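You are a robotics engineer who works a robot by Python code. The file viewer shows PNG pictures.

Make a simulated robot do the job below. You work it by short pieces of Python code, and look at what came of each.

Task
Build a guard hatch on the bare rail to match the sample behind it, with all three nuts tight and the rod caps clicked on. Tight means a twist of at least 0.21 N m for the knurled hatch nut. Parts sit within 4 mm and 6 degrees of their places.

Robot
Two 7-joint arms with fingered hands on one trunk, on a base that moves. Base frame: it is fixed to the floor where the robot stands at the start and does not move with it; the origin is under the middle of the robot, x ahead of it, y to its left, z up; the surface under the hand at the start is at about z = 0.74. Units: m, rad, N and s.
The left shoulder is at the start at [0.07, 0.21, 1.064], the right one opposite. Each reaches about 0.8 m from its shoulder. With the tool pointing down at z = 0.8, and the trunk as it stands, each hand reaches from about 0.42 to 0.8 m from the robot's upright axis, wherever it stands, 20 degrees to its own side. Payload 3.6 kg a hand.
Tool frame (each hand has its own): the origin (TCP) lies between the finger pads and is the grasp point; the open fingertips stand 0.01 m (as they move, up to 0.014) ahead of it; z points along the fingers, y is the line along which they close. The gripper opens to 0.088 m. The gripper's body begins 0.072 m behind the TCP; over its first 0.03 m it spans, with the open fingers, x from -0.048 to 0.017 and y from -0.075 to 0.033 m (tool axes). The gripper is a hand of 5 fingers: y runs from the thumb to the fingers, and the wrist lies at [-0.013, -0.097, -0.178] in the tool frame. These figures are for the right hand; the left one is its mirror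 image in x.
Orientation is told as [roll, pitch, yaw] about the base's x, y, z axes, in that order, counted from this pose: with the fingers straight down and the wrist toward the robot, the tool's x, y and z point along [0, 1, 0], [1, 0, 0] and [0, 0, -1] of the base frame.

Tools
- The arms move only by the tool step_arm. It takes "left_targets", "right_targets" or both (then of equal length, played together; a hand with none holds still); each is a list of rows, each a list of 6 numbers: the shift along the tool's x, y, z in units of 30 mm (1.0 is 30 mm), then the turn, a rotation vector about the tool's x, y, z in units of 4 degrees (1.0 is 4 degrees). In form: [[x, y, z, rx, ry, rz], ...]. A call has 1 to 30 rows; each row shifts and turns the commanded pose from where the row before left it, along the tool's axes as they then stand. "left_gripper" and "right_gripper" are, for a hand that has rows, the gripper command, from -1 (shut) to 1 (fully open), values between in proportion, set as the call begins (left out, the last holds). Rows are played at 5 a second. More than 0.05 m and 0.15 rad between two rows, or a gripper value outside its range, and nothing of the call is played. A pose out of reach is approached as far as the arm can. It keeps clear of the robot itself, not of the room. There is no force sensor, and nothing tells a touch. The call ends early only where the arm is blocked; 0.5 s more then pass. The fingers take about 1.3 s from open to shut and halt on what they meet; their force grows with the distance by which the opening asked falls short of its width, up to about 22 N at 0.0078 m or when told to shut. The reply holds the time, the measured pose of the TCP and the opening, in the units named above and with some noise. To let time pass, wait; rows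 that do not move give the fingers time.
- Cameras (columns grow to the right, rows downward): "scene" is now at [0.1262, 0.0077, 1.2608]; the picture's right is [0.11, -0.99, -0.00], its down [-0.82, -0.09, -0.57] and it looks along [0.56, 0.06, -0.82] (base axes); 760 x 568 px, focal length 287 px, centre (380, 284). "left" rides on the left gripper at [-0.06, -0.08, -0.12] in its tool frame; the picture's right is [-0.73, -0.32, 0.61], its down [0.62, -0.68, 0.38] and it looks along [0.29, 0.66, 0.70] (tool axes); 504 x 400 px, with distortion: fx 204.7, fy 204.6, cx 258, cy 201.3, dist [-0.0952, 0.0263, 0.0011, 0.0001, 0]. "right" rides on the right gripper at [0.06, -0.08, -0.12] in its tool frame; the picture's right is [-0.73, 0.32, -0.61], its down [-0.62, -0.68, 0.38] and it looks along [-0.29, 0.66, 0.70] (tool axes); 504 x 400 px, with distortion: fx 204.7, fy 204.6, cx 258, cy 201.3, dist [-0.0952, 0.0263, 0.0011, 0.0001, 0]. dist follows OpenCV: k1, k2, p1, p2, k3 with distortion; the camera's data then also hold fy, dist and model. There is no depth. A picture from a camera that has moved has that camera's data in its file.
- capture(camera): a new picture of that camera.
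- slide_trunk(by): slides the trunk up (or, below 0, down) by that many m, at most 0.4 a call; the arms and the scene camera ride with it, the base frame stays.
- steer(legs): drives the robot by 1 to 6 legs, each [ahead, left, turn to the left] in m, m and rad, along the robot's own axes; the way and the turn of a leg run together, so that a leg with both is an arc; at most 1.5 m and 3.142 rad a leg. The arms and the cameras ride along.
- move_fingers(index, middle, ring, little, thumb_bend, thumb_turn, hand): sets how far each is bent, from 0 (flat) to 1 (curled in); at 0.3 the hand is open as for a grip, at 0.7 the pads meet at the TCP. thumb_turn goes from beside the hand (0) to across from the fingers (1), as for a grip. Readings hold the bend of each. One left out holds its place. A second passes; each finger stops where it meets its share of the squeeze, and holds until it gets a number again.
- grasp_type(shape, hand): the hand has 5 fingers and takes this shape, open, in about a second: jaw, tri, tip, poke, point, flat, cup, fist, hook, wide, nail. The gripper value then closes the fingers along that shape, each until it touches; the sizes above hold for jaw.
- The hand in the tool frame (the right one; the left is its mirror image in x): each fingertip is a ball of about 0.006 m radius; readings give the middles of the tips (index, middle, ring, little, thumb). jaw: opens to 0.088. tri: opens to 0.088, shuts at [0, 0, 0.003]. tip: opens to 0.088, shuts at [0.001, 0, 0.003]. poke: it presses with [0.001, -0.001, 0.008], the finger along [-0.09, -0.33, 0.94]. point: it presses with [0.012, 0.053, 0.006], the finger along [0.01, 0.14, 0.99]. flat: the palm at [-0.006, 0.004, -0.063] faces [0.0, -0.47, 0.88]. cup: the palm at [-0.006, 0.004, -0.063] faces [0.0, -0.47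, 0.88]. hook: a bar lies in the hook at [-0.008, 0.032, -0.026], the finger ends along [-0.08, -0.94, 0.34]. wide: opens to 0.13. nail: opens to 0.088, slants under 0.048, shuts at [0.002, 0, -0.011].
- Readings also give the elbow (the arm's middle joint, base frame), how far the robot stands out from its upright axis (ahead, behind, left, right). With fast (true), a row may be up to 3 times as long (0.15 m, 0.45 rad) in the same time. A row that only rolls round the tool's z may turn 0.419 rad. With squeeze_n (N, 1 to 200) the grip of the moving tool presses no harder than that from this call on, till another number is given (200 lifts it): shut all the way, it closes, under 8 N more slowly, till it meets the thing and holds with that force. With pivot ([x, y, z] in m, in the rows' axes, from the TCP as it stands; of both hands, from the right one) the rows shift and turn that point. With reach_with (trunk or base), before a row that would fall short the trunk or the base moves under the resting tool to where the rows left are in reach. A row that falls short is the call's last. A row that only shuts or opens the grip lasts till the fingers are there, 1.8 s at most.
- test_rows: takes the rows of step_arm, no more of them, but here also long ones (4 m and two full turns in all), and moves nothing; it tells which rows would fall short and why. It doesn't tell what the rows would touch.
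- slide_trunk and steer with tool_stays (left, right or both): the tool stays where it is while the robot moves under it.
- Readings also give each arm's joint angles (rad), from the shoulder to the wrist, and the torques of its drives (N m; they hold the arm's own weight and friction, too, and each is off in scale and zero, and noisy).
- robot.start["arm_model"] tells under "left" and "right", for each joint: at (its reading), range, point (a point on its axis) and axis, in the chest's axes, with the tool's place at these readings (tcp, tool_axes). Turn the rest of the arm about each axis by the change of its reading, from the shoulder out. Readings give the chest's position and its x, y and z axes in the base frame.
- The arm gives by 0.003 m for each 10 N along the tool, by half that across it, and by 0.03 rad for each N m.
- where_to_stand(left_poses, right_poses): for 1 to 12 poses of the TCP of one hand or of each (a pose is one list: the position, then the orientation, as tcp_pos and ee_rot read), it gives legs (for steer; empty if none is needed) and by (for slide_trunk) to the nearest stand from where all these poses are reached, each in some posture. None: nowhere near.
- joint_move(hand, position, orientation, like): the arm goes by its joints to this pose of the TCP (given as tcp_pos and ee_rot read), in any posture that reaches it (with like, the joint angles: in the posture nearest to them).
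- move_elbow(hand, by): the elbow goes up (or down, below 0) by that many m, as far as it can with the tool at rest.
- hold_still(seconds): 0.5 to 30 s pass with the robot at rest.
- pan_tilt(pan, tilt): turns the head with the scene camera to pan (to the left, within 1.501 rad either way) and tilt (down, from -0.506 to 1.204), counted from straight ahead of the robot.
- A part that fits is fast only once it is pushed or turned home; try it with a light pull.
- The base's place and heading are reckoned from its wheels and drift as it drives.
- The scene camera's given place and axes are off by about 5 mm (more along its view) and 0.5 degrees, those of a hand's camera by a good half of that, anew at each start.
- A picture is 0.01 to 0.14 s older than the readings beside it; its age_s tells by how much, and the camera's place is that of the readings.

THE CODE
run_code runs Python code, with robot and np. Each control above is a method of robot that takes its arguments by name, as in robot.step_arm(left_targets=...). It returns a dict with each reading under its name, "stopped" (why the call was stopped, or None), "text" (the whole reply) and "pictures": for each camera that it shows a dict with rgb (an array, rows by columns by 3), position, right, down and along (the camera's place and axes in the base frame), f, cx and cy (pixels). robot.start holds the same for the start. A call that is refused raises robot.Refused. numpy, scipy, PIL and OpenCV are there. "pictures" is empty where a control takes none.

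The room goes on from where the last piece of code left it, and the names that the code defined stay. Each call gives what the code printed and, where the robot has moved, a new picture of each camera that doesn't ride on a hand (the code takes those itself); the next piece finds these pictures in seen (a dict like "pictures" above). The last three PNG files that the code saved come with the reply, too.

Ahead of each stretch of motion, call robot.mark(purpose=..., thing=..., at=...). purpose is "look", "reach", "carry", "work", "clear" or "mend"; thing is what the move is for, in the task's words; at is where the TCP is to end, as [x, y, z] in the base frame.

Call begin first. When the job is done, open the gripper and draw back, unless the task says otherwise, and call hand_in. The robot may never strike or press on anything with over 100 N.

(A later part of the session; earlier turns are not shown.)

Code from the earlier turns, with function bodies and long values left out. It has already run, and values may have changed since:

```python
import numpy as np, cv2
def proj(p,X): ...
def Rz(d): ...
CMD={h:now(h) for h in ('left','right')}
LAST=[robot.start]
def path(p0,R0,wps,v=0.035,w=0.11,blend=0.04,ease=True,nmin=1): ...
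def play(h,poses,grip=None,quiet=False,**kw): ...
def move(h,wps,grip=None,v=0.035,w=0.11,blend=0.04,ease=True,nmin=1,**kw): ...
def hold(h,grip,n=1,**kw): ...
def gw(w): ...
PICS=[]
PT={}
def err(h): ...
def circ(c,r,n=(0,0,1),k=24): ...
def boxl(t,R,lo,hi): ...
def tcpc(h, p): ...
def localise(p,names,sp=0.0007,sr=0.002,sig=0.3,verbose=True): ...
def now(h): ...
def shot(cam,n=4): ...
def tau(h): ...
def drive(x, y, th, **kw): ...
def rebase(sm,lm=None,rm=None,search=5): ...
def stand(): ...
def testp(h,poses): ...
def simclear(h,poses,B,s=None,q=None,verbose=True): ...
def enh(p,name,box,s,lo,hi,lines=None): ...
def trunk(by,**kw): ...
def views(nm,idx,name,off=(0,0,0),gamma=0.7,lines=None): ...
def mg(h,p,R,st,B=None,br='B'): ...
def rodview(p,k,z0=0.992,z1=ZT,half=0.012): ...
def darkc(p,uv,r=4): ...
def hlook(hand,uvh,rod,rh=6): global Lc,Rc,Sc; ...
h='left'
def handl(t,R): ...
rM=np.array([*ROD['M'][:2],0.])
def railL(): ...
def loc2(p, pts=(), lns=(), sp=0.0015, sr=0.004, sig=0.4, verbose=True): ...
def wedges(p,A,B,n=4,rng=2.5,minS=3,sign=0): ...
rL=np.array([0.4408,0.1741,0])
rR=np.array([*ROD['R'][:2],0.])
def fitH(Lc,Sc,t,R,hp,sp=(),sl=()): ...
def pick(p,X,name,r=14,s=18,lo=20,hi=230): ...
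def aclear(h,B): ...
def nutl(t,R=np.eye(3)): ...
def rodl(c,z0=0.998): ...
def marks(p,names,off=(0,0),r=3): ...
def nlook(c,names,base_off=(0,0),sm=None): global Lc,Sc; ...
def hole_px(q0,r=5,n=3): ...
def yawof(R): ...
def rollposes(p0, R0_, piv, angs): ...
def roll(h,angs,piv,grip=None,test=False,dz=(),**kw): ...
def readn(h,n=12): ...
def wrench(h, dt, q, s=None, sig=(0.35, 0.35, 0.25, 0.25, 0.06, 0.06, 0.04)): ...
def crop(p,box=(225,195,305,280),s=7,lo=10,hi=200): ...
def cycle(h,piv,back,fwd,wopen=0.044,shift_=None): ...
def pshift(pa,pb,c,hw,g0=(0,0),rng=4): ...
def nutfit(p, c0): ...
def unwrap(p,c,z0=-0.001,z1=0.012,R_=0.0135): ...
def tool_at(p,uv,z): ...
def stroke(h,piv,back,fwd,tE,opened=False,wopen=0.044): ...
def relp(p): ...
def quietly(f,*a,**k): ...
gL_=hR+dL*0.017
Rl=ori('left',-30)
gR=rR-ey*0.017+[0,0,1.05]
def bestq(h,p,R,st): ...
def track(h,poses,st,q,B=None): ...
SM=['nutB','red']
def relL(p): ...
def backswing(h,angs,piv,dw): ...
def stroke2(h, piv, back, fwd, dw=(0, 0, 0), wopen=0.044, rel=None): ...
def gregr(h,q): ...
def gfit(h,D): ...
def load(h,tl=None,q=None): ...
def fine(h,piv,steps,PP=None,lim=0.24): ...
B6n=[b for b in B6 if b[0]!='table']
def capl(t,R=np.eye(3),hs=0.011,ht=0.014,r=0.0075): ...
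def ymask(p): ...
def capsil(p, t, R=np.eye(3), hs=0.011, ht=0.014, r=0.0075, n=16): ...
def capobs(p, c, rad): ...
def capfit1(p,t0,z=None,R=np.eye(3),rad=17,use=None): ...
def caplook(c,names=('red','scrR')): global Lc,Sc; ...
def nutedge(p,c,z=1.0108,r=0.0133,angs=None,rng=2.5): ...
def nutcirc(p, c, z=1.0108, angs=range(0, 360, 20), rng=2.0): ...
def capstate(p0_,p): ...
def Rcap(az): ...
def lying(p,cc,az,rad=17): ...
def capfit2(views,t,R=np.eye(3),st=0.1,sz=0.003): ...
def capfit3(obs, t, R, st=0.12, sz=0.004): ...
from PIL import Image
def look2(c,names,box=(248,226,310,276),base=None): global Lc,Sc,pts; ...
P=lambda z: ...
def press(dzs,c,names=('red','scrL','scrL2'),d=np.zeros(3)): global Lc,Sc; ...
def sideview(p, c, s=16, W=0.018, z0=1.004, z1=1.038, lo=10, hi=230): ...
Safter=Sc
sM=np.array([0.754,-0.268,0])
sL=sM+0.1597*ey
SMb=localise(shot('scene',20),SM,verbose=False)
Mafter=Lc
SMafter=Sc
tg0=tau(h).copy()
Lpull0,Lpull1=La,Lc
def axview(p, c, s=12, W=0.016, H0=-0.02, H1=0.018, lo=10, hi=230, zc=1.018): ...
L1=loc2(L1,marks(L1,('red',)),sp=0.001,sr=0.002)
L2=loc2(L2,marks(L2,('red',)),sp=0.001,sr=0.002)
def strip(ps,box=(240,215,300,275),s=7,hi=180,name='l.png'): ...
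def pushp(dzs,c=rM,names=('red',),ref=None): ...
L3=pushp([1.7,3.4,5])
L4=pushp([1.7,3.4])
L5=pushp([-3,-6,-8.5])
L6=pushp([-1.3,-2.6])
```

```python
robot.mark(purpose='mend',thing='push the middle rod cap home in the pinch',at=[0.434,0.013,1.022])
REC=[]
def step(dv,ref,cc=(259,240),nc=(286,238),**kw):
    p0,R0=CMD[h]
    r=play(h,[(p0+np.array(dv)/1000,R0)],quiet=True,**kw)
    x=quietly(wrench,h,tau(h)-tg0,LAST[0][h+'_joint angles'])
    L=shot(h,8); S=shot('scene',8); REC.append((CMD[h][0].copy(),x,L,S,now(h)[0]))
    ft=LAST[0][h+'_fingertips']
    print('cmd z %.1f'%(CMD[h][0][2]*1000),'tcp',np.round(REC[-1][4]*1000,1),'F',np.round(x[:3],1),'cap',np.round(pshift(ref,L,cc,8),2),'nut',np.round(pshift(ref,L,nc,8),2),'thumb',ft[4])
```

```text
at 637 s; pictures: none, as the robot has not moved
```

```python
def relz(ref,L,c=rM,cc=(261,238),nc=(287,238)):
    a,ra=pshift(ref,L,cc,(9,7)); b,rb=pshift(ref,L,nc,(8,10))
    X=c+[0,0,1.026]; Jc=np.array([proj(ref,X+d)[0]-proj(ref,X)[0] for d in np.eye(3)*0.001]).T
    X=c+[-0.003,0.012,1.009]; Jn=np.array([proj(ref,X+d)[0]-proj(ref,X)[0] for d in np.eye(3)*0.001]).T
    va=np.linalg.solve(Jc[:,[0,2]],a); vb=np.linalg.solve(Jn[:,[0,2]],b)
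    return 'cap in hand (x,z) %s  nut %s  rel %s  q %.2f %.2f'%(np.round(va,2),np.round(vb,2),np.round(va-vb,2),ra,rb)
for n,L in dict(p413=PICS[413],pull0=Lpull0,pull1=Lpull1,L1=L1,L2=L2,L3=L3,L4=L4,L5=L5,L6=L6).items(): print(n,relz(L2,L))
```

```text
p413 cap in hand (x,z) [ 1.48 -2.51]  nut [ 0.46 -1.47]  rel [ 1.01 -1.05]  q 0.62 0.34
pull0 cap in hand (x,z) [ 0.49 -1.2 ]  nut [ 0.36 -1.31]  rel [0.13 0.11]  q 0.25 0.22
pull1 cap in hand (x,z) [ 0.16 -1.03]  nut [ 0.77 -3.75]  rel [-0.61  2.73]  q 0.34 0.30
L1 cap in hand (x,z) [-0.06 -0.31]  nut [-0.01 -0.3 ]  rel [-0.05 -0.01]  q 0.23 0.15
L2 cap in hand (x,z) [-0. -0.]  nut [-0. -0.]  rel [0. 0.]  q 0.00 0.00
L3 cap in hand (x,z) [-0.61  1.78]  nut [-1.14  2.1 ]  rel [ 0.53 -0.32]  q 0.23 0.21
L4 cap in hand (x,z) [-1.01  2.69]  nut [-1.18  3.29]  rel [ 0.17 -0.6 ]  q 0.26 0.29
L5 cap in hand (x,z) [-0.98 -0.03]  nut [-0.94  0.7 ]  rel [-0.04 -0.73]  q 0.30 0.34
L6 cap in hand (x,z) [-0.6   0.23]  nut [ 0.24 -2.96]  rel [-0.84  3.18]  q 0.42 0.40
at 637 s; pictures: none, as the robot has not moved
```

```python
def step(dvs,ref=None,**kw):
    p0,R0=CMD[h]
    r=play(h,[(p0+np.array(dv)/1000,R0) for dv in dvs],quiet=True,**kw)
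    x=quietly(wrench,h,tau(h)-tg0,LAST[0][h+'_joint angles'])
    L=shot(h,10); S=shot('scene',10); REC.append((CMD[h][0].copy(),x,L,S,now(h)[0]))
    ft=LAST[0][h+'_fingertips']
    print('cmd z %.1f'%(CMD[h][0][2]*1000),'tcp',np.round(REC[-1][4]*1000,1),'F',np.round(x[:3],1),relz(ref or L2,L),'thumb',ft[4]); return x
step([(0.6,-0.3,-2.2),(0.9,-0.5,-4.0)])
for k in range(3):
    x=step([(0.15,0,-1.4)])
    if x[2]>7: break
strip([r_[2] for r_ in REC],s=6)
```

```text
cmd z 1022.6 tcp [ 435.8   12.  1024.5] F [-0.  -0.2  0.6] cap in hand (x,z) [-1.16 -0.15]  nut [-1.51 -0.28]  rel [0.35 0.13]  q 0.28 0.32 thumb [-0.0005, -0.0124, 0.0026]
cmd z 1021.2 tcp [ 434.8   12.3 1024.8] F [-0.3  0.1  2.5] cap in hand (x,z) [-1.04  0.03]  nut [-1.36  0.47]  rel [ 0.32 -0.44]  q 0.34 0.37 thumb [-0.0005, -0.0124, 0.0026]
cmd z 1019.8 tcp [ 434.8   13.2 1022.4] F [ 0.3 -0.4  4. ] cap in hand (x,z) [-1.3   0.69]  nut [-1.56  1.05]  rel [ 0.26 -0.36]  q 0.33 0.34 thumb [-0.0005, -0.0124, 0.0026]
cmd z 1018.4 tcp [ 435.5   11.6 1021.3] F [ 0.5 -0.1  7.5] cap in hand (x,z) [-1.07  1.61]  nut [-1.74  1.01]  rel [0.66 0.6 ]  q 0.29 0.27 thumb [-0.0022, -0.0124, 0.0022]
at 639 s; pictures: scene, l.png
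```

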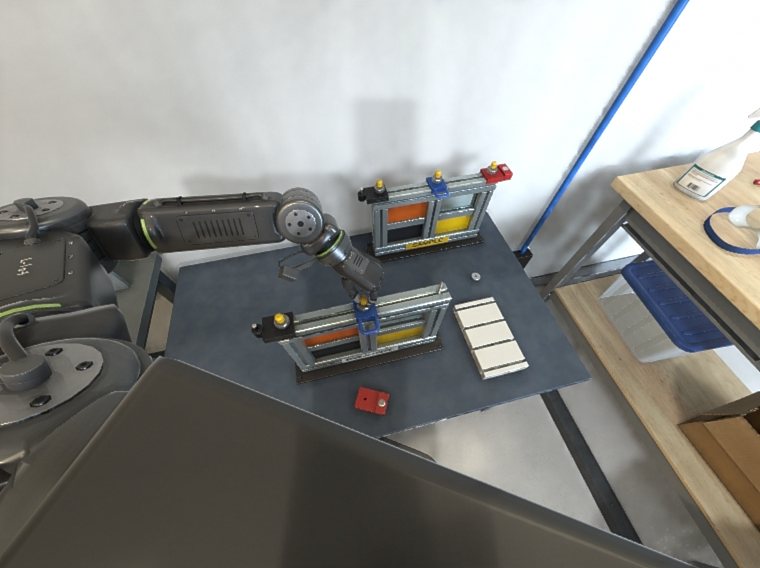

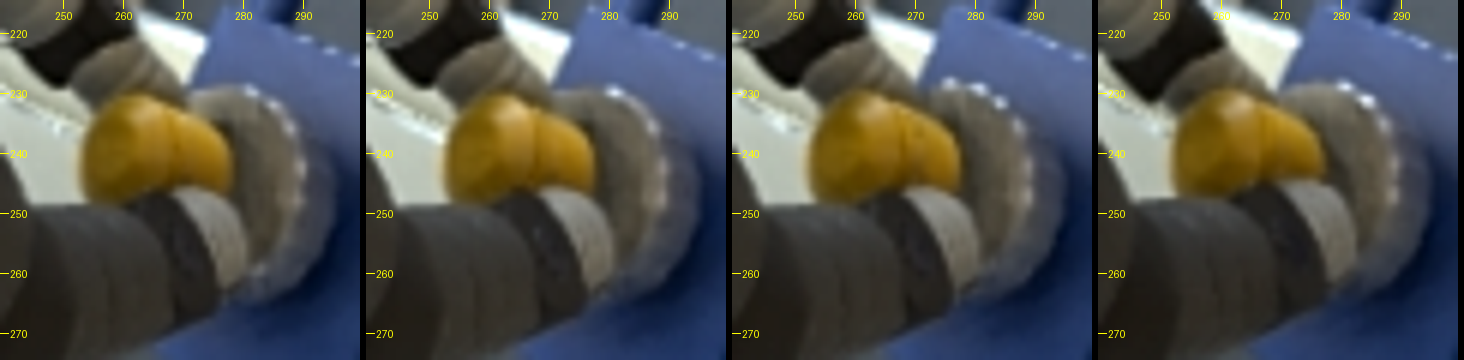

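```python
print(LAST[0]['left_fingertips'])
Image.fromarray(np.concatenate([axview(p,rM,s=12,hi=180) for p in (L2,REC[0][2],REC[2][2],REC[3][2])],1)).save('m.png')
Ss=[localise(r_[3],SM,verbose=False) for r_ in REC]
Image.fromarray(np.concatenate([axview(p,rM,s=10,hi=200,W=0.018) for p in [SMafter]+Ss],1)).save('s.png')
```

```text
[[-0.0009, 0.0089, 0.004], [0.0067, -0.002, -0.049], [0.0212, -0.0041, -0.0553], [0.0311, -0.0048, -0.059], [-0.0022, -0.0124, 0.0022]]
at 639 s; pictures: m.png, s.png
```

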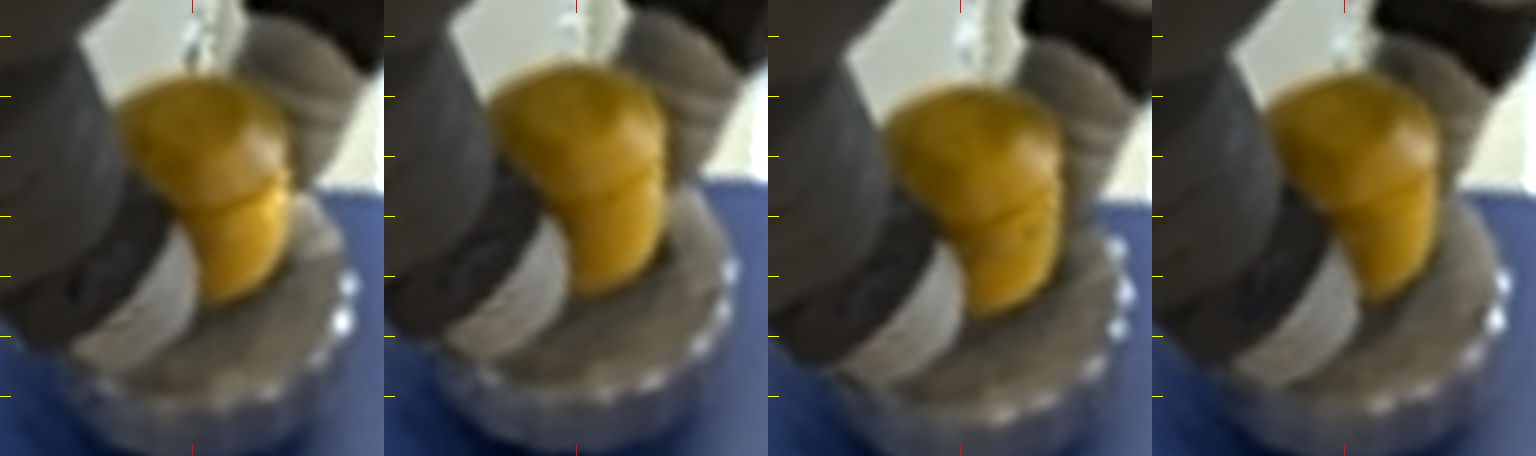

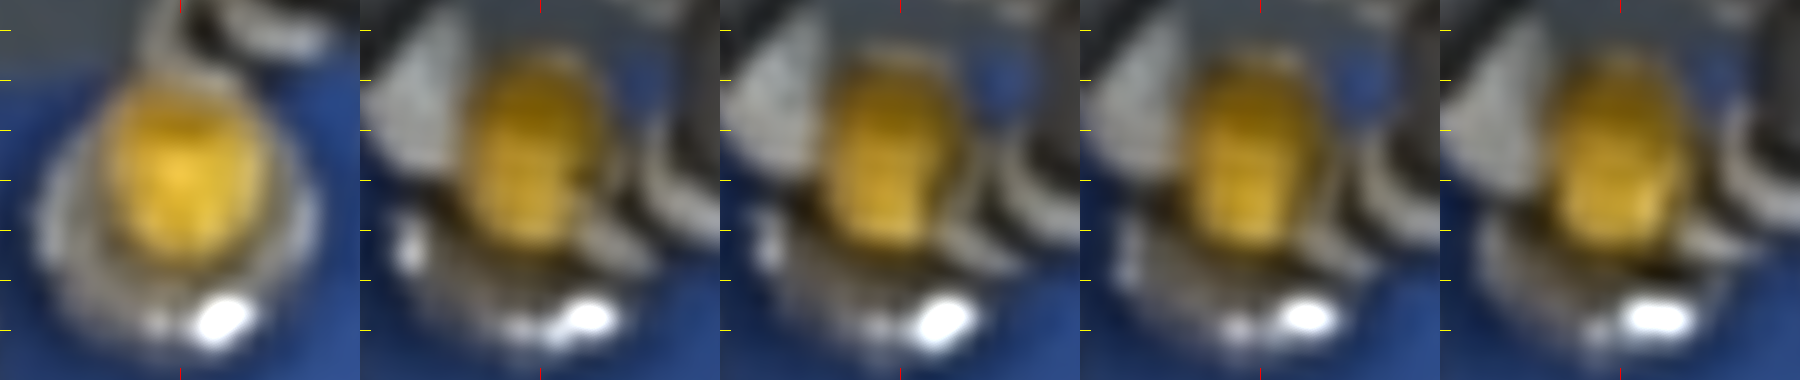

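```python
x=step([(-1.0,0.8,-1.0),(-1.1,1.0,-2.2)],squeeze_n=12)
Image.fromarray(np.concatenate([axview(p,rM,s=12,hi=180) for p in (L4,REC[2][2],REC[3][2],REC[4][2])],1)).save('m.png')
print(LAST[0]['left_fingertips'])
```

```text
cmd z 1016.2 tcp [ 433.6   11.8 1020.7] F [-1.9 -0.4 10.2] cap in hand (x,z) [-1.32  2.4 ]  nut [-1.17  2.61]  rel [-0.15 -0.21]  q 0.40 0.26 thumb [-0.0022, -0.0124, 0.0022]
[[-0.0009, 0.0089, 0.004], [0.0067, -0.002, -0.049], [0.0212, -0.0041, -0.0553], [0.0311, -0.0048, -0.059], [-0.0022, -0.0124, 0.0022]]
at 640 s; pictures: scene, m.png
```

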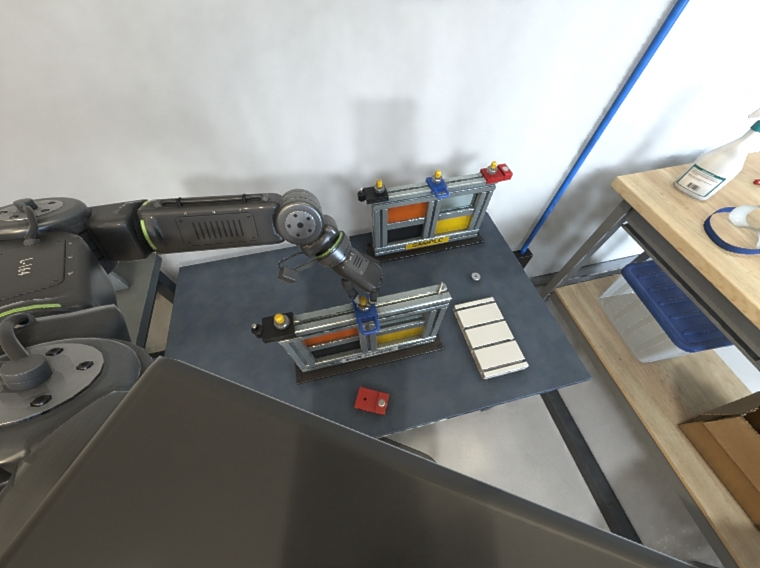

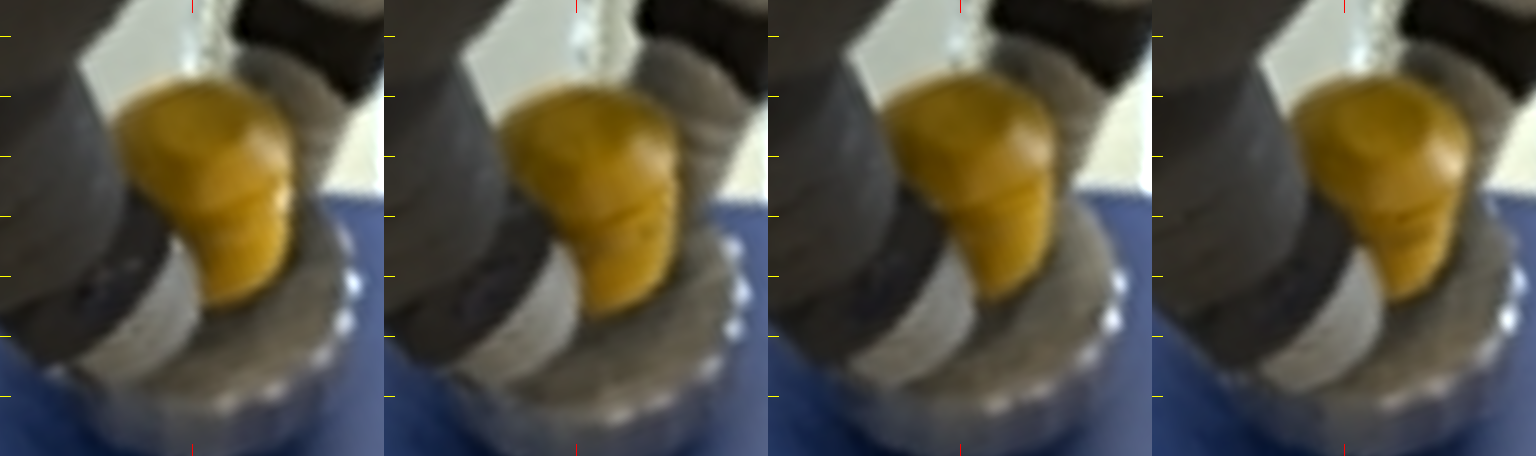

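```python
x=step([(0.5,0,-1.0),(0.9,0.1,-2.2)])
Image.fromarray(np.concatenate([axview(p,rM,s=12,hi=180) for p in (L4,REC[3][2],REC[4][2],REC[5][2])],1)).save('m.png')
print(LAST[0]['left_fingertips'])
```

```text
cmd z 1014.0 tcp [ 434.1   12.5 1019.4] F [-0.2 -0.8 15.8] cap in hand (x,z) [-1.31  2.45]  nut [-1.17  2.56]  rel [-0.14 -0.11]  q 0.38 0.25 thumb [-0.0022, -0.0124, 0.0022]
[[-0.001, 0.0081, 0.0021], [0.0067, -0.002, -0.049], [0.0212, -0.0041, -0.0553], [0.0311, -0.0048, -0.059], [-0.0022, -0.0124, 0.0022]]
at 641 s; pictures: scene, m.png
```

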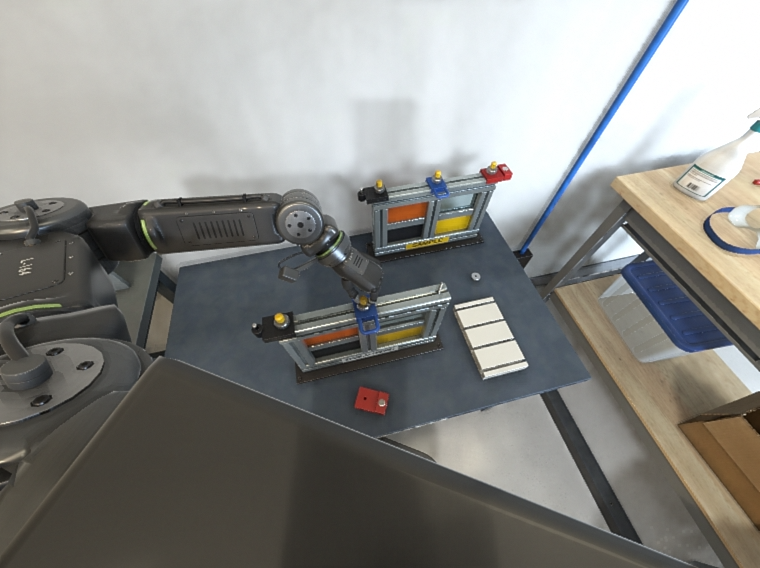

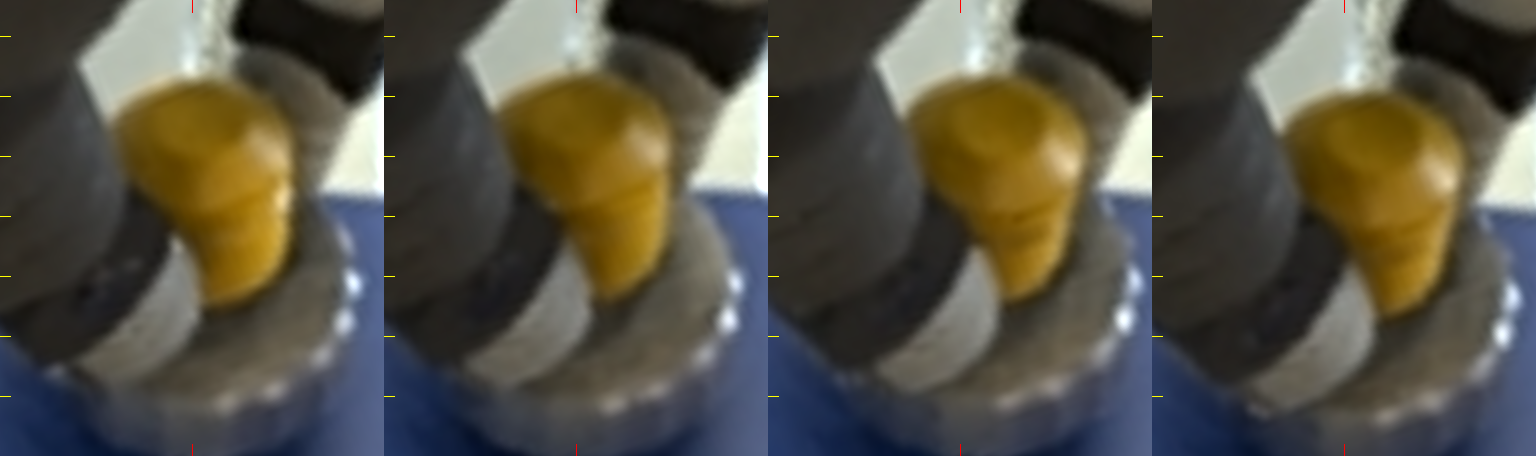

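```python
robot.mark(purpose='clear',thing='middle rod cap',at=[0.434,0.013,1.06])
p0,R0=CMD[h]
r=play(h,[(p0+[-0.0003,0,0.0035],R0),(p0+[-0.0006,0,0.0062],R0)]); wrench(h,tau(h)-tg0,LAST[0][h+'_joint angles'])
La=shot(h,10)
r=hold(h,gw(0.034),n=1,squeeze_n=200)
Lb_=shot(h,16)
p0,R0=CMD[h]
r=move(h,[(p0+[0,0,0.030],R0)],v=0.014)
Lc=shot(h,20); Lc=loc2(Lc,marks(Lc,('red',)),sp=0.001,sr=0.002); Sc=localise(shot('scene',24),SM,verbose=False); print(tcpc(h,Lc)[0])
M3,SM3=Lc,Sc
Image.fromarray(np.concatenate([axview(p,rM,s=12,hi=200) for p in (PICS[413],Lb_,Mafter,Lc)],1)).save('m.png')
Image.fromarray(np.concatenate([axview(p,c,s=10,hi=220,W=0.018) for p,c in [(Safter,rM),(SMb,rM),(SMafter,rM),(Sc,rM),(Sc,rL)]],1)).save('s.png')
```

```text
left t=641.6 stop: None p [0.4355 0.0125 1.0222] err mm [-5.1  2.4  2.1] rot err deg [-0.08  0.08  0.06] w 0.0083 bend [0.66, 1.0, 1.0, 1.0, 0.64, 1.0]
    q [1.042, 1.147, -1.354, 2.178, 1.639, -0.937, -0.689] tau [7.56, 4.35, 4.2, 0.23, -0.11, -0.2, 0.03] elbow [0.4933, 0.3816, 1.2398] chest z 1.3096
F [-0.5 -2.3  2.6] M [ 0.007  0.04  -0.048] sd Mz 0.066 res [ 0.28  0.26 -0.22  0.28 -0.03  0.02  0.  ]
left t=643.2 stop: None p [0.4346 0.0131 1.0204] err mm [-6.1  3.   0.2] rot err deg [0.11 0.13 0.03] w 0.0349 bend [0.54, 0.93, 0.96, 0.96, 0.54, 1.0]
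    q [1.04, 1.148, -1.356, 2.178, 1.635, -0.935, -0.689] tau [8.49, 3.36, 5.13, 0.81, 0.28, 0.35, 0.11] elbow [0.4933, 0.3816, 1.2398] chest z 1.3099
left t=644.4 stop: None p [0.4336 0.0136 1.0499] err mm [-7.   3.5 -0.2] rot err deg [ 0.15  0.06 -0.07] w 0.0349 bend [0.54, 0.93, 0.95, 0.96, 0.54, 1.0]
    q [1.155, 1.169, -1.374, 2.218, 1.705, -0.976, -0.648] tau [8.95, 2.39, 5.58, -0.02, 0.36, 0.28, 0.07] elbow [0.4977, 0.3851, 1.2503] chest z 1.3038
red [405.9 224.8] [1.  0.1]
loc2 left [ 0.2 -0.7  0. ] [-0.06 -0.01  0.02] res [-0.2 -0. ]
[0.4339 0.0127 1.0501]
at 644 s; pictures: scene, m.png, s.png
```

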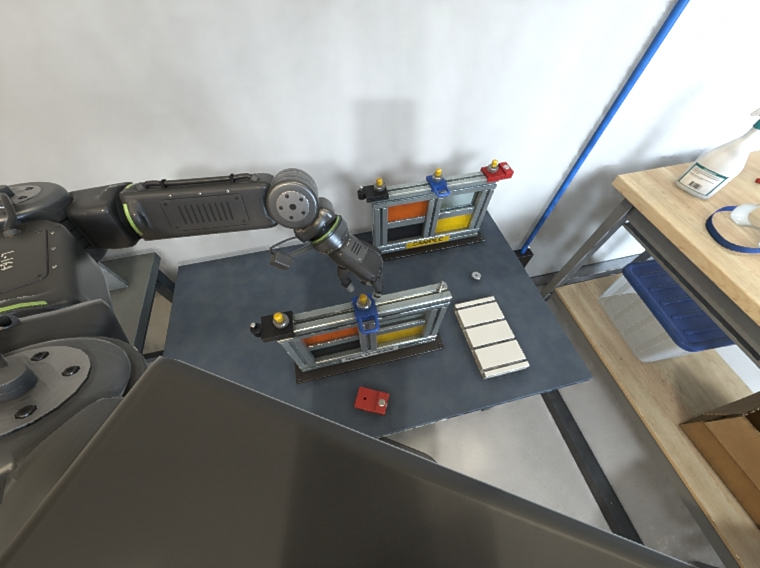

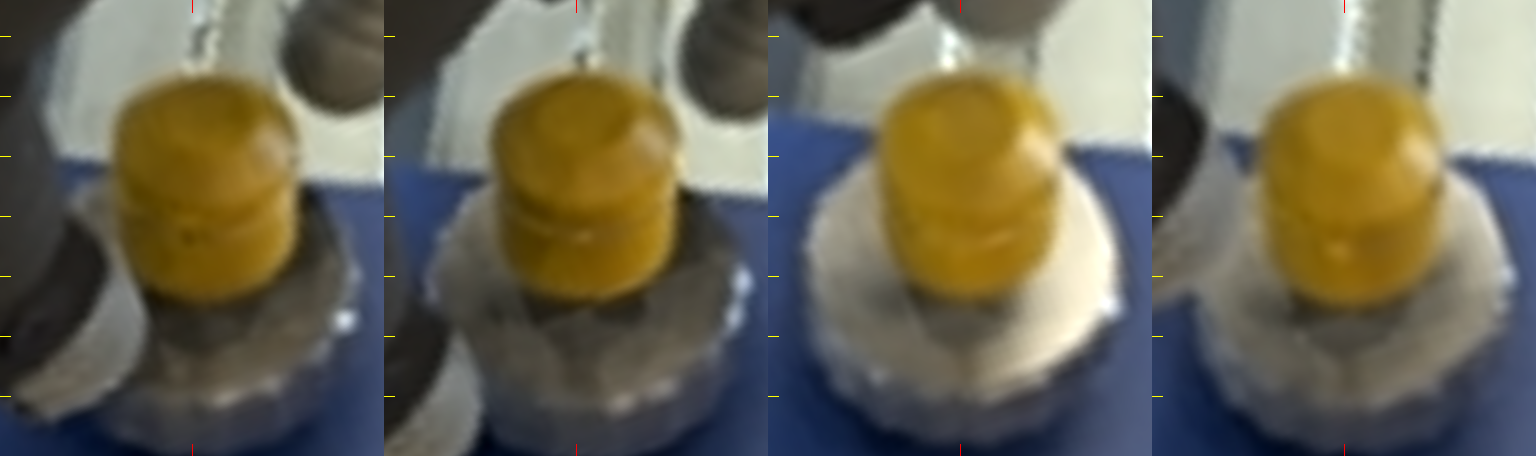

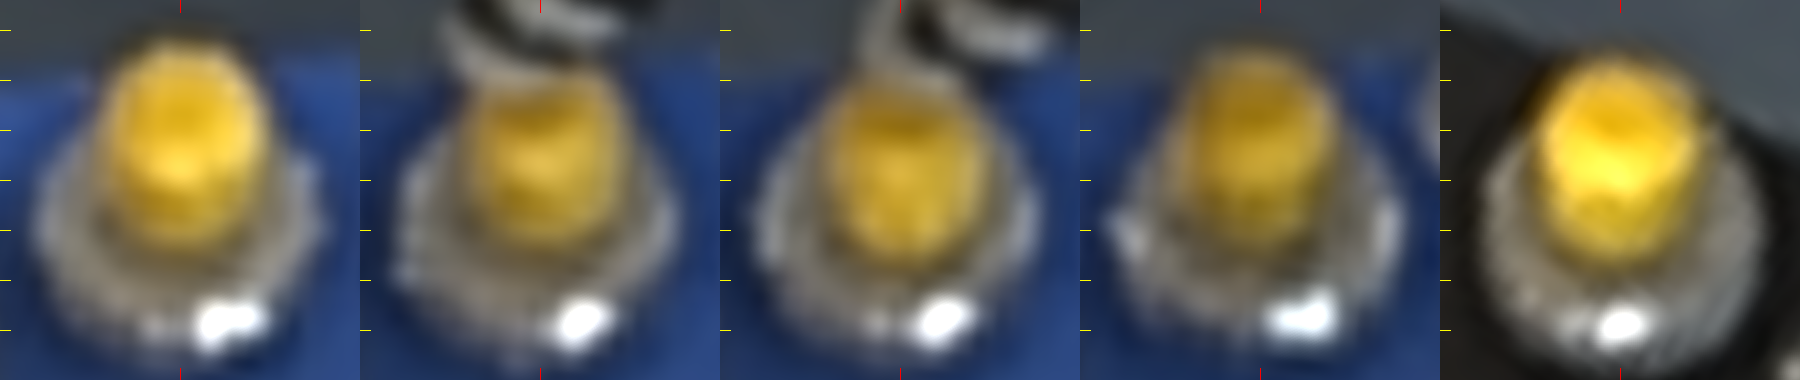

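```python
print(gL_,gR,yawof(Rl)); print({k:np.round(v,4) for k,v in PT.items()} )
print(stand(), now('right'))
```

```text
[0.3041 0.0413 0.754 ] [ 0.4264 -0.1622  1.05  ] -29.999999999999996
{'black': array([0.7326, 0.1553, 0.7578]), 'pin': array([0.7809, 0.1586, 0.7755]), 'nutB': array([ 0.5705, -0.3709,  0.7567]), 'post3': array([ 0.6512, -0.2864,  0.9016]), 'post2': array([0.4104, 0.3947, 0.9017]), 'rodL': array([0.441 , 0.1735, 1.0242]), 'rodR': array([ 0.4272, -0.1452,  1.0245]), 'scrL': array([0.408 , 0.2052, 0.7523]), 'scrR': array([ 0.3916, -0.1733,  0.7521]), 'rodLb': array([0.4409, 0.1737, 0.7976]), 'rodRb': array([ 0.4276, -0.1451,  0.7976]), 'cap1': array([0.6987, 0.2322, 0.7535]), 'cap2': array([0.7137, 0.3833, 0.7535]), 'scrL2': array([0.4765, 0.2024, 0.7522]), 'tFL': array([0.8836, 0.5425, 0.7416]), 'tNL': array([0.2501, 0.5696, 0.7415]), 'cap3': array([0.3006, 0.4069, 0.7535]), 'post1': array([0.3349, 0.4931, 0.9016]), 'scrR2': array([ 0.4604, -0.1761,  0.7521]), 'rodM': array([0.4341, 0.0142, 1.0244]), 'red': array([0.3126, 0.056 , 0.7573])}
(np.float64(0.047745765269956615), np.float64(0.10627885627873408), np.float64(-35.62991763286347), 0.24030000000000018) (array([ 0.1321, -0.5016,  1.3365]), array([[ 0.5745,  0.8144,  0.0812],
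       [ 0.8061, -0.5802,  0.116 ],
       [ 0.1416, -0.0012, -0.9899]]))
at 644 s; pictures: none, as the robot has not moved
```

```python
robot.mark(purpose='reach',thing='red latch',at=[0.304,0.041,0.80])
p0,R0=CMD[h]
ps=path(p0,R0,[(p0+[0,0.004,0.055],R0)],v=0.03); print(testp(h,ps))
r=play(h,ps)
r=drive(-0.07,-0.04,4.0)
r=trunk(0.06-stand()[3])
print(stand())
pics=rebase(['nutB','red','scrR','scrL'],search=8)
print(now('left'),now('right'))
```

```text
every row is in reach
left t=645.7 stop: None p [0.4349 0.0176 1.1054] err mm [-5.8  3.5  0.2] rot err deg [0.01 0.08 0.13] w 0.0349 bend [0.54, 0.93, 0.95, 0.96, 0.54, 1.0]
    q [1.248, 1.196, -1.281, 2.257, 1.819, -1.082, -0.599] tau [8.88, 2.54, 5.71, -0.66, 0.37, 0.27, 0.03] elbow [0.498, 0.392, 1.2672] chest z 1.3037
t 648.0 stop None base [-0.0691 -0.0375  4.0761] stands out [0.473, 0.267, 0.554, 0.566]
left [0.2915 0.1416 1.1048] [ -0.2   -0.13 -85.29]
right [ 0.386  -0.4508  1.2341] [8.03 0.08 4.17]
t 650.9 None chest z 1.1255
left [0.2903 0.1399 0.925 ] [ -0.09  -0.05 -85.5 ]
right [ 0.3849 -0.4528  1.0536] [ 8.14 -0.    4.17]
(np.float64(-0.06913163290252744), np.float64(-0.03739133477156907), np.float64(4.076057569702579), 0.062000000000000055)
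odo corr [-0.7 -4.1] -0.17 [('nutB', 0.1), ('red', 0.0), ('scrR', 6.6), ('scrL', 10.3)]
base [-0.0699 -0.04    3.9087]
(array([0.2834, 0.1353, 0.9252]), array([[ 0.9971,  0.0756, -0.0014],
       [ 0.0756, -0.9971, -0.0009],
       [-0.0015,  0.0008, -1.    ]])) (array([ 0.3798, -0.4574,  1.156 ]), array([[-0.069 ,  0.9976, -0.0099],
       [ 0.9875,  0.0697,  0.1413],
       [ 0.1417,  0.    , -0.9899]]))
at 651 s; pictures: scene, c.png
```

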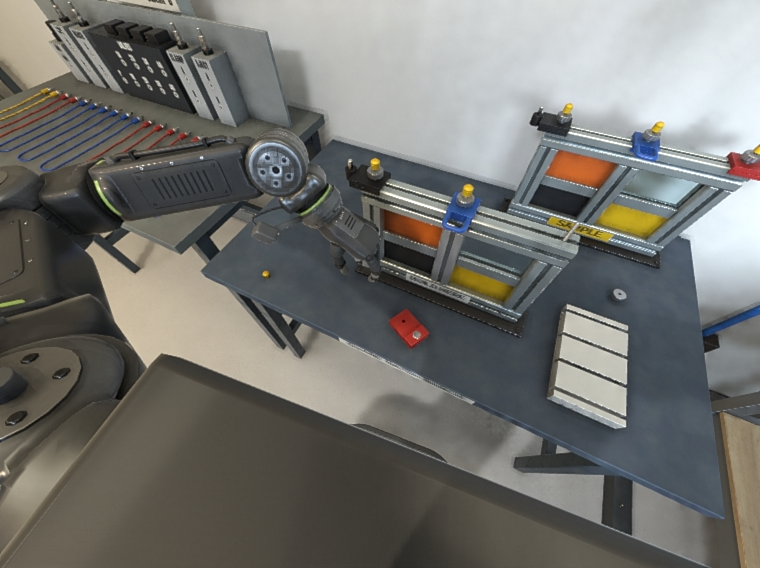

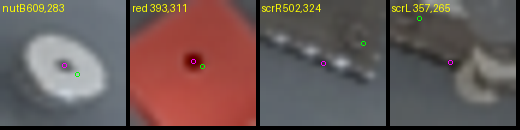

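```python
pics=rebase(['nutB','red'],search=3)
Sc=localise(shot('scene',24),SM); Lc=shot('left',16); Rc_=shot('right',10)
SQ0=Sc
Image.fromarray(np.concatenate([axview(Sc,c,s=9,hi=240,W=0.02,H0=-0.03,H1=0.02) for c in (rL,rM,rR,sL,sM)],1)).save('s.png')
im=np.concatenate([Lc['rgb'],Rc_['rgb']],1).astype(np.uint8); Image.fromarray(im).resize((1512,600)).save('l.png')
print([proj(Lc,c+[0,0,1.02])[0] for c in (rL,rM)])
```

```text
odo corr [-0.1  0. ] -0.0 [('nutB', 0.0), ('red', 0.0)]
base [-0.07   -0.04    3.9064]
loc scene 2 [ 0. -0. -0.] [ 0.01  0.01 -0.  ] res [0. 0.]
[array([-26.4938, 398.5124]), array([ 76.3098, 194.581 ])]
at 651 s; pictures: c.png, s.png, l.png
```

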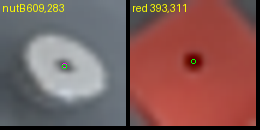

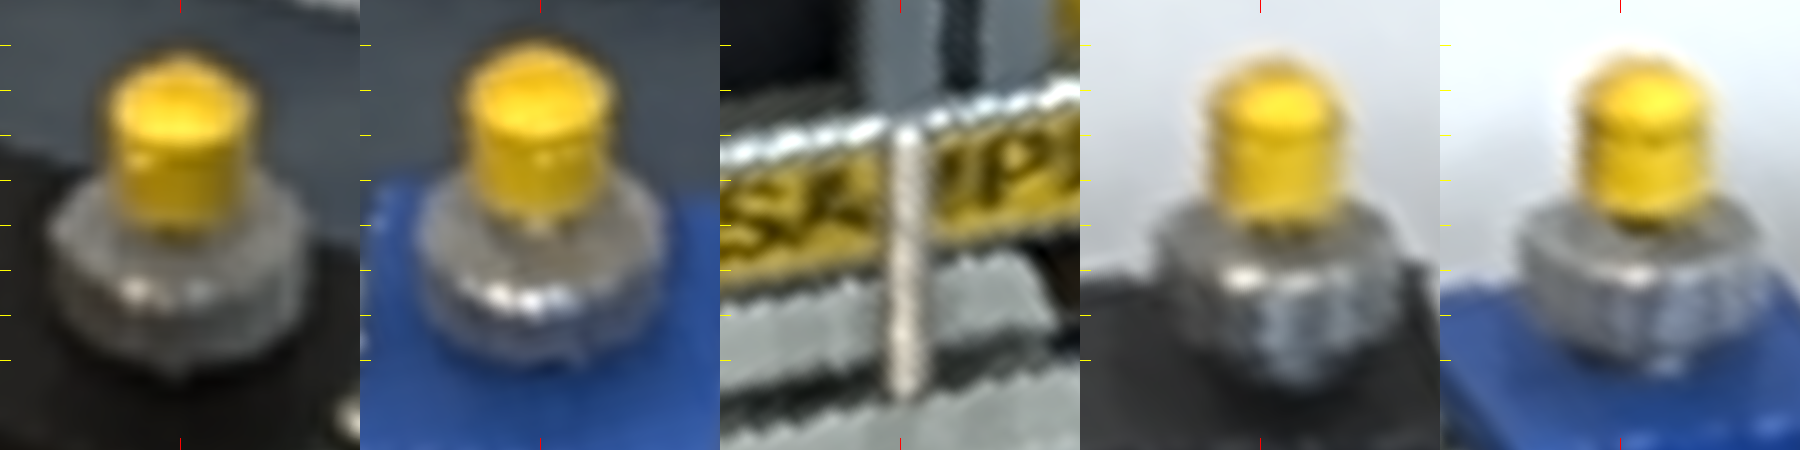

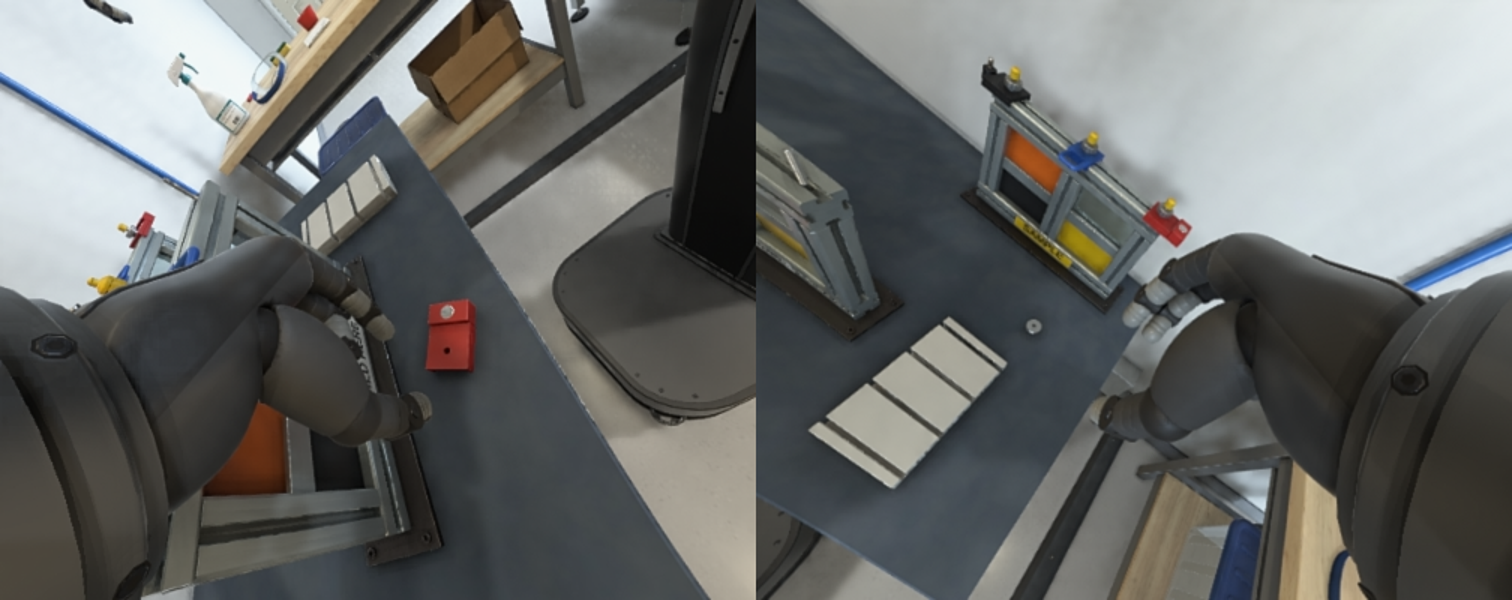

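```python
Lc=shot('left',24); Lc=loc2(Lc,marks(Lc,('red','scrL','scrR')),sp=0.001,sr=0.002); LQ0=Lc
ims=[sideview(Lc,rM,s=12,W=0.022,z0=0.99,z1=1.045,lo=0,hi=255),sideview(PICS[35],sM,s=12,W=0.022,z0=0.99,z1=1.045,lo=0,hi=255)]
Image.fromarray(np.concatenate(ims,1)).save('m.png'); print(Lc['position'])
```

```text
red [296.3 234.7] [ 1.2 -1.3]
scrL [282.2 359.9] [ 2.6 -1.9]
scrR [235.2 174.6] [1.5 0.2]
loc2 left [1.3 0.6 0.8] [-0.05 -0.12  0.03] res [ 0.   0.7 -0.5 -0.6]
[0.2186 0.208  1.0429]
at 651 s; pictures: m.png
```

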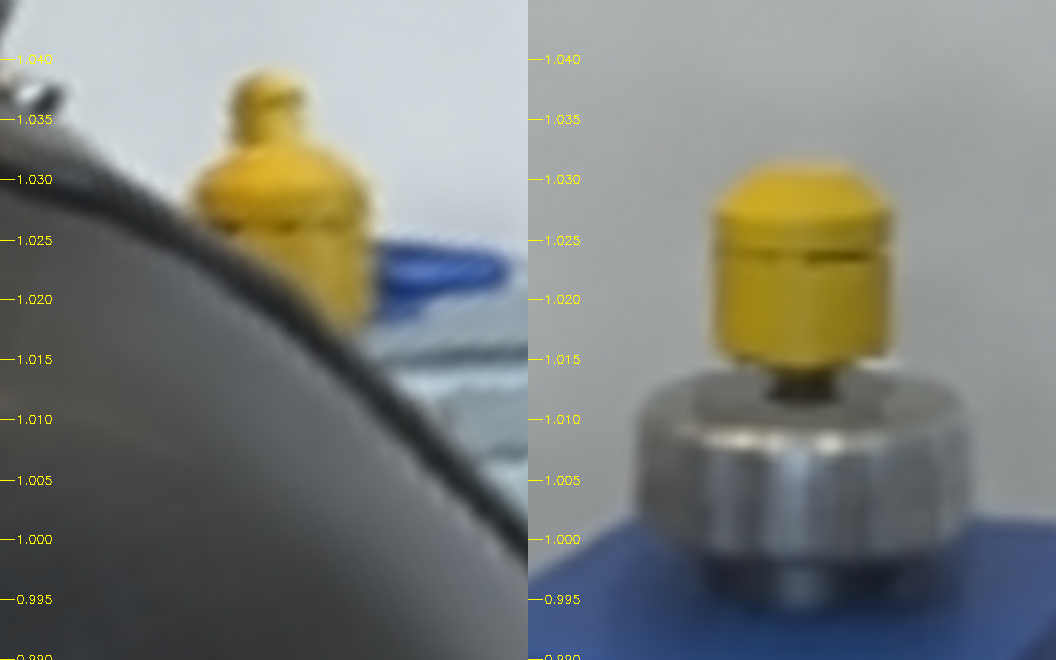

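```python
def latchl(t,R):
    # t: hole on the top face, x toward the block
    c=[(-0.022,-0.024),(0.052,-0.024),(0.052,0.024),(-0.022,0.024),(-0.022,-0.024)]
    return [np.array([t+R@[a,b,z] for a,b in c]) for z in (0,-0.016)]+[np.array([t+R@[0.0035*np.cos(a),0.0035*np.sin(a),0] for a in np.linspace(0,6.3,20)])]
tl_=PT['red'].copy(); Rlat=Rz(-120)
q=proj(Lc,tl_)[0]; enh(Lc,'l.png',(q[0]-35,q[1]-50,q[0]+35,q[1]+25),12,10,220,lines=latchl(tl_,Rlat))
p0,R0=CMD[h]
ps=path(p0,R0,[(gL_+[0.004,0.008,0.075],Rl),(gL_+[0.005,-0.003,0.035],Rl)],v=0.035,w=0.12); print(len(ps),testp(h,ps+[(gL_,Rl)]))
q=simclear(h,ps+[(gL_,Rl)],B6n)
```

```text
11 every row is in reach
[(0, 0.27, 75, 'palm/top'), (0, 0.23, 73, 'palm/top'), (0, 0.2, 67, 'palm/handle'), (0, 0.17, 61, 'palm/handle'), (0, 0.15, 57, 'palm/handle'), (0, 0.13, 55, 'palm/handle'), (0, 0.13, 56, 'palm/handle'), (0, 0.13, 59, 'palm/handle'), (0, 0.15, 68, 'palm/handle'), (0, 0.21, 67, 'palm/postM'), (0, 0.23, 66, 'palm/postM'), (0, 0.29, 72, 'palm/postM')] 
 q [ 1.06  0.77 -1.77  2.22  0.33 -1.06  1.18]
at 651 s; pictures: scene, l.png
```

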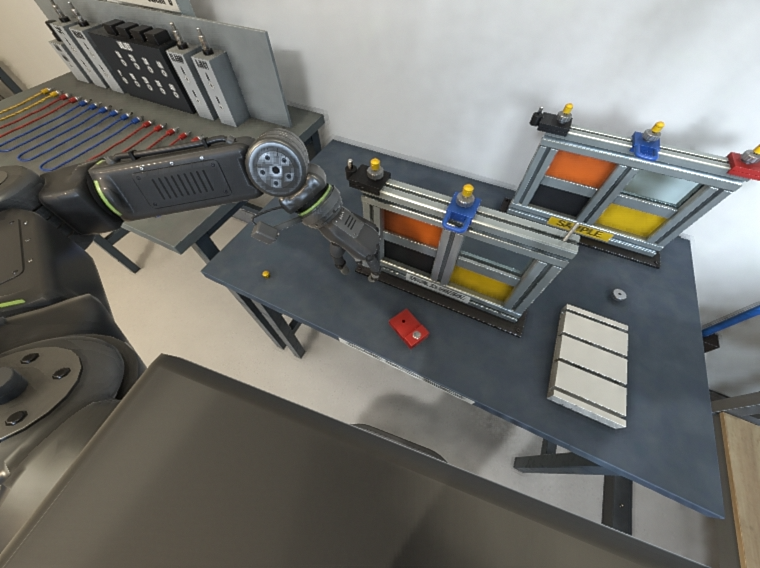

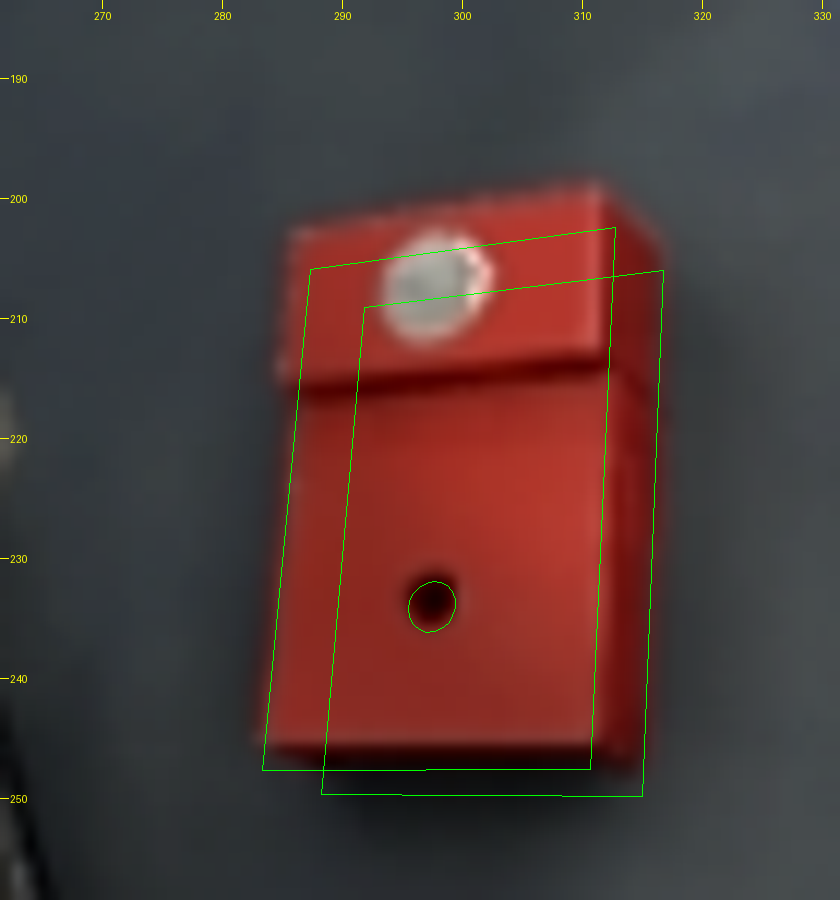

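```python
r=robot.grasp_type(shape='tri',hand='left'); LAST[0]=r
p0,R0=CMD[h]; e=err(h)[0]; print(e)
r=move(h,[(gL_+[0.004,0.008,0.075]-e*[1,1,0],Rl),(gL_+[0,0,0.030]-e*[1,1,0],Rl)],grip=gw(0.068),v=0.035,w=0.12)
Lc=shot(h,10); Lc=loc2(Lc,marks(Lc,('red',)),sp=0.001,sr=0.002); pt,Rt=tcpc(h,Lc); print(pt,yawof(Rt),LAST[0]['left_fingertips'])
def latchl(t,R):
    return boxl(t,R,(-.02,-.024,-.016),(.052,.024,0))+boxl(t,R,(.03,-.024,0),(.052,.024,0.010))+[t+circ(np.zeros(3),0.00375)@R.T]
q=proj(Lc,tl_)[0]; enh(Lc,'l.png',(q[0]-60,q[1]-60,q[0]+70,q[1]+50),8,10,220,lines=latchl(tl_,Rlat))
```

```text
[-0.0065 -0.0009 -0.0002]
left t=655.2 stop: None p [0.3045 0.0426 0.7835] err mm [-6.1  0.5 -0.5] rot err deg [ 0.16  0.37 -0.13] w 0.068 bend [0.39, 0.39, 0.95, 0.96, 0.39, 0.98]
    q [0.867, 0.796, -1.464, 2.293, 0.424, -1.189, 0.969] tau [9.15, 2.36, 4.99, 1.97, -0.21, 0.29, 0.0] elbow [0.1517, 0.3894, 0.9744] chest z 1.1258
red [266.1 259.7] [2.3 0.3]
loc2 left [1.2 0.5 0.9] [ 0.02 -0.05  0.01] res [-0.2 -0. ]
[0.3058 0.0432 0.7845] -30.127734054591617 [[-0.0071, 0.0395, 0.003], [0.0065, 0.0398, 0.0024], [0.0212, -0.0061, -0.0465], [0.0309, -0.0067, -0.0524], [0.0, -0.0407, 0.0026]]
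at 655 s; pictures: scene, l.png
```

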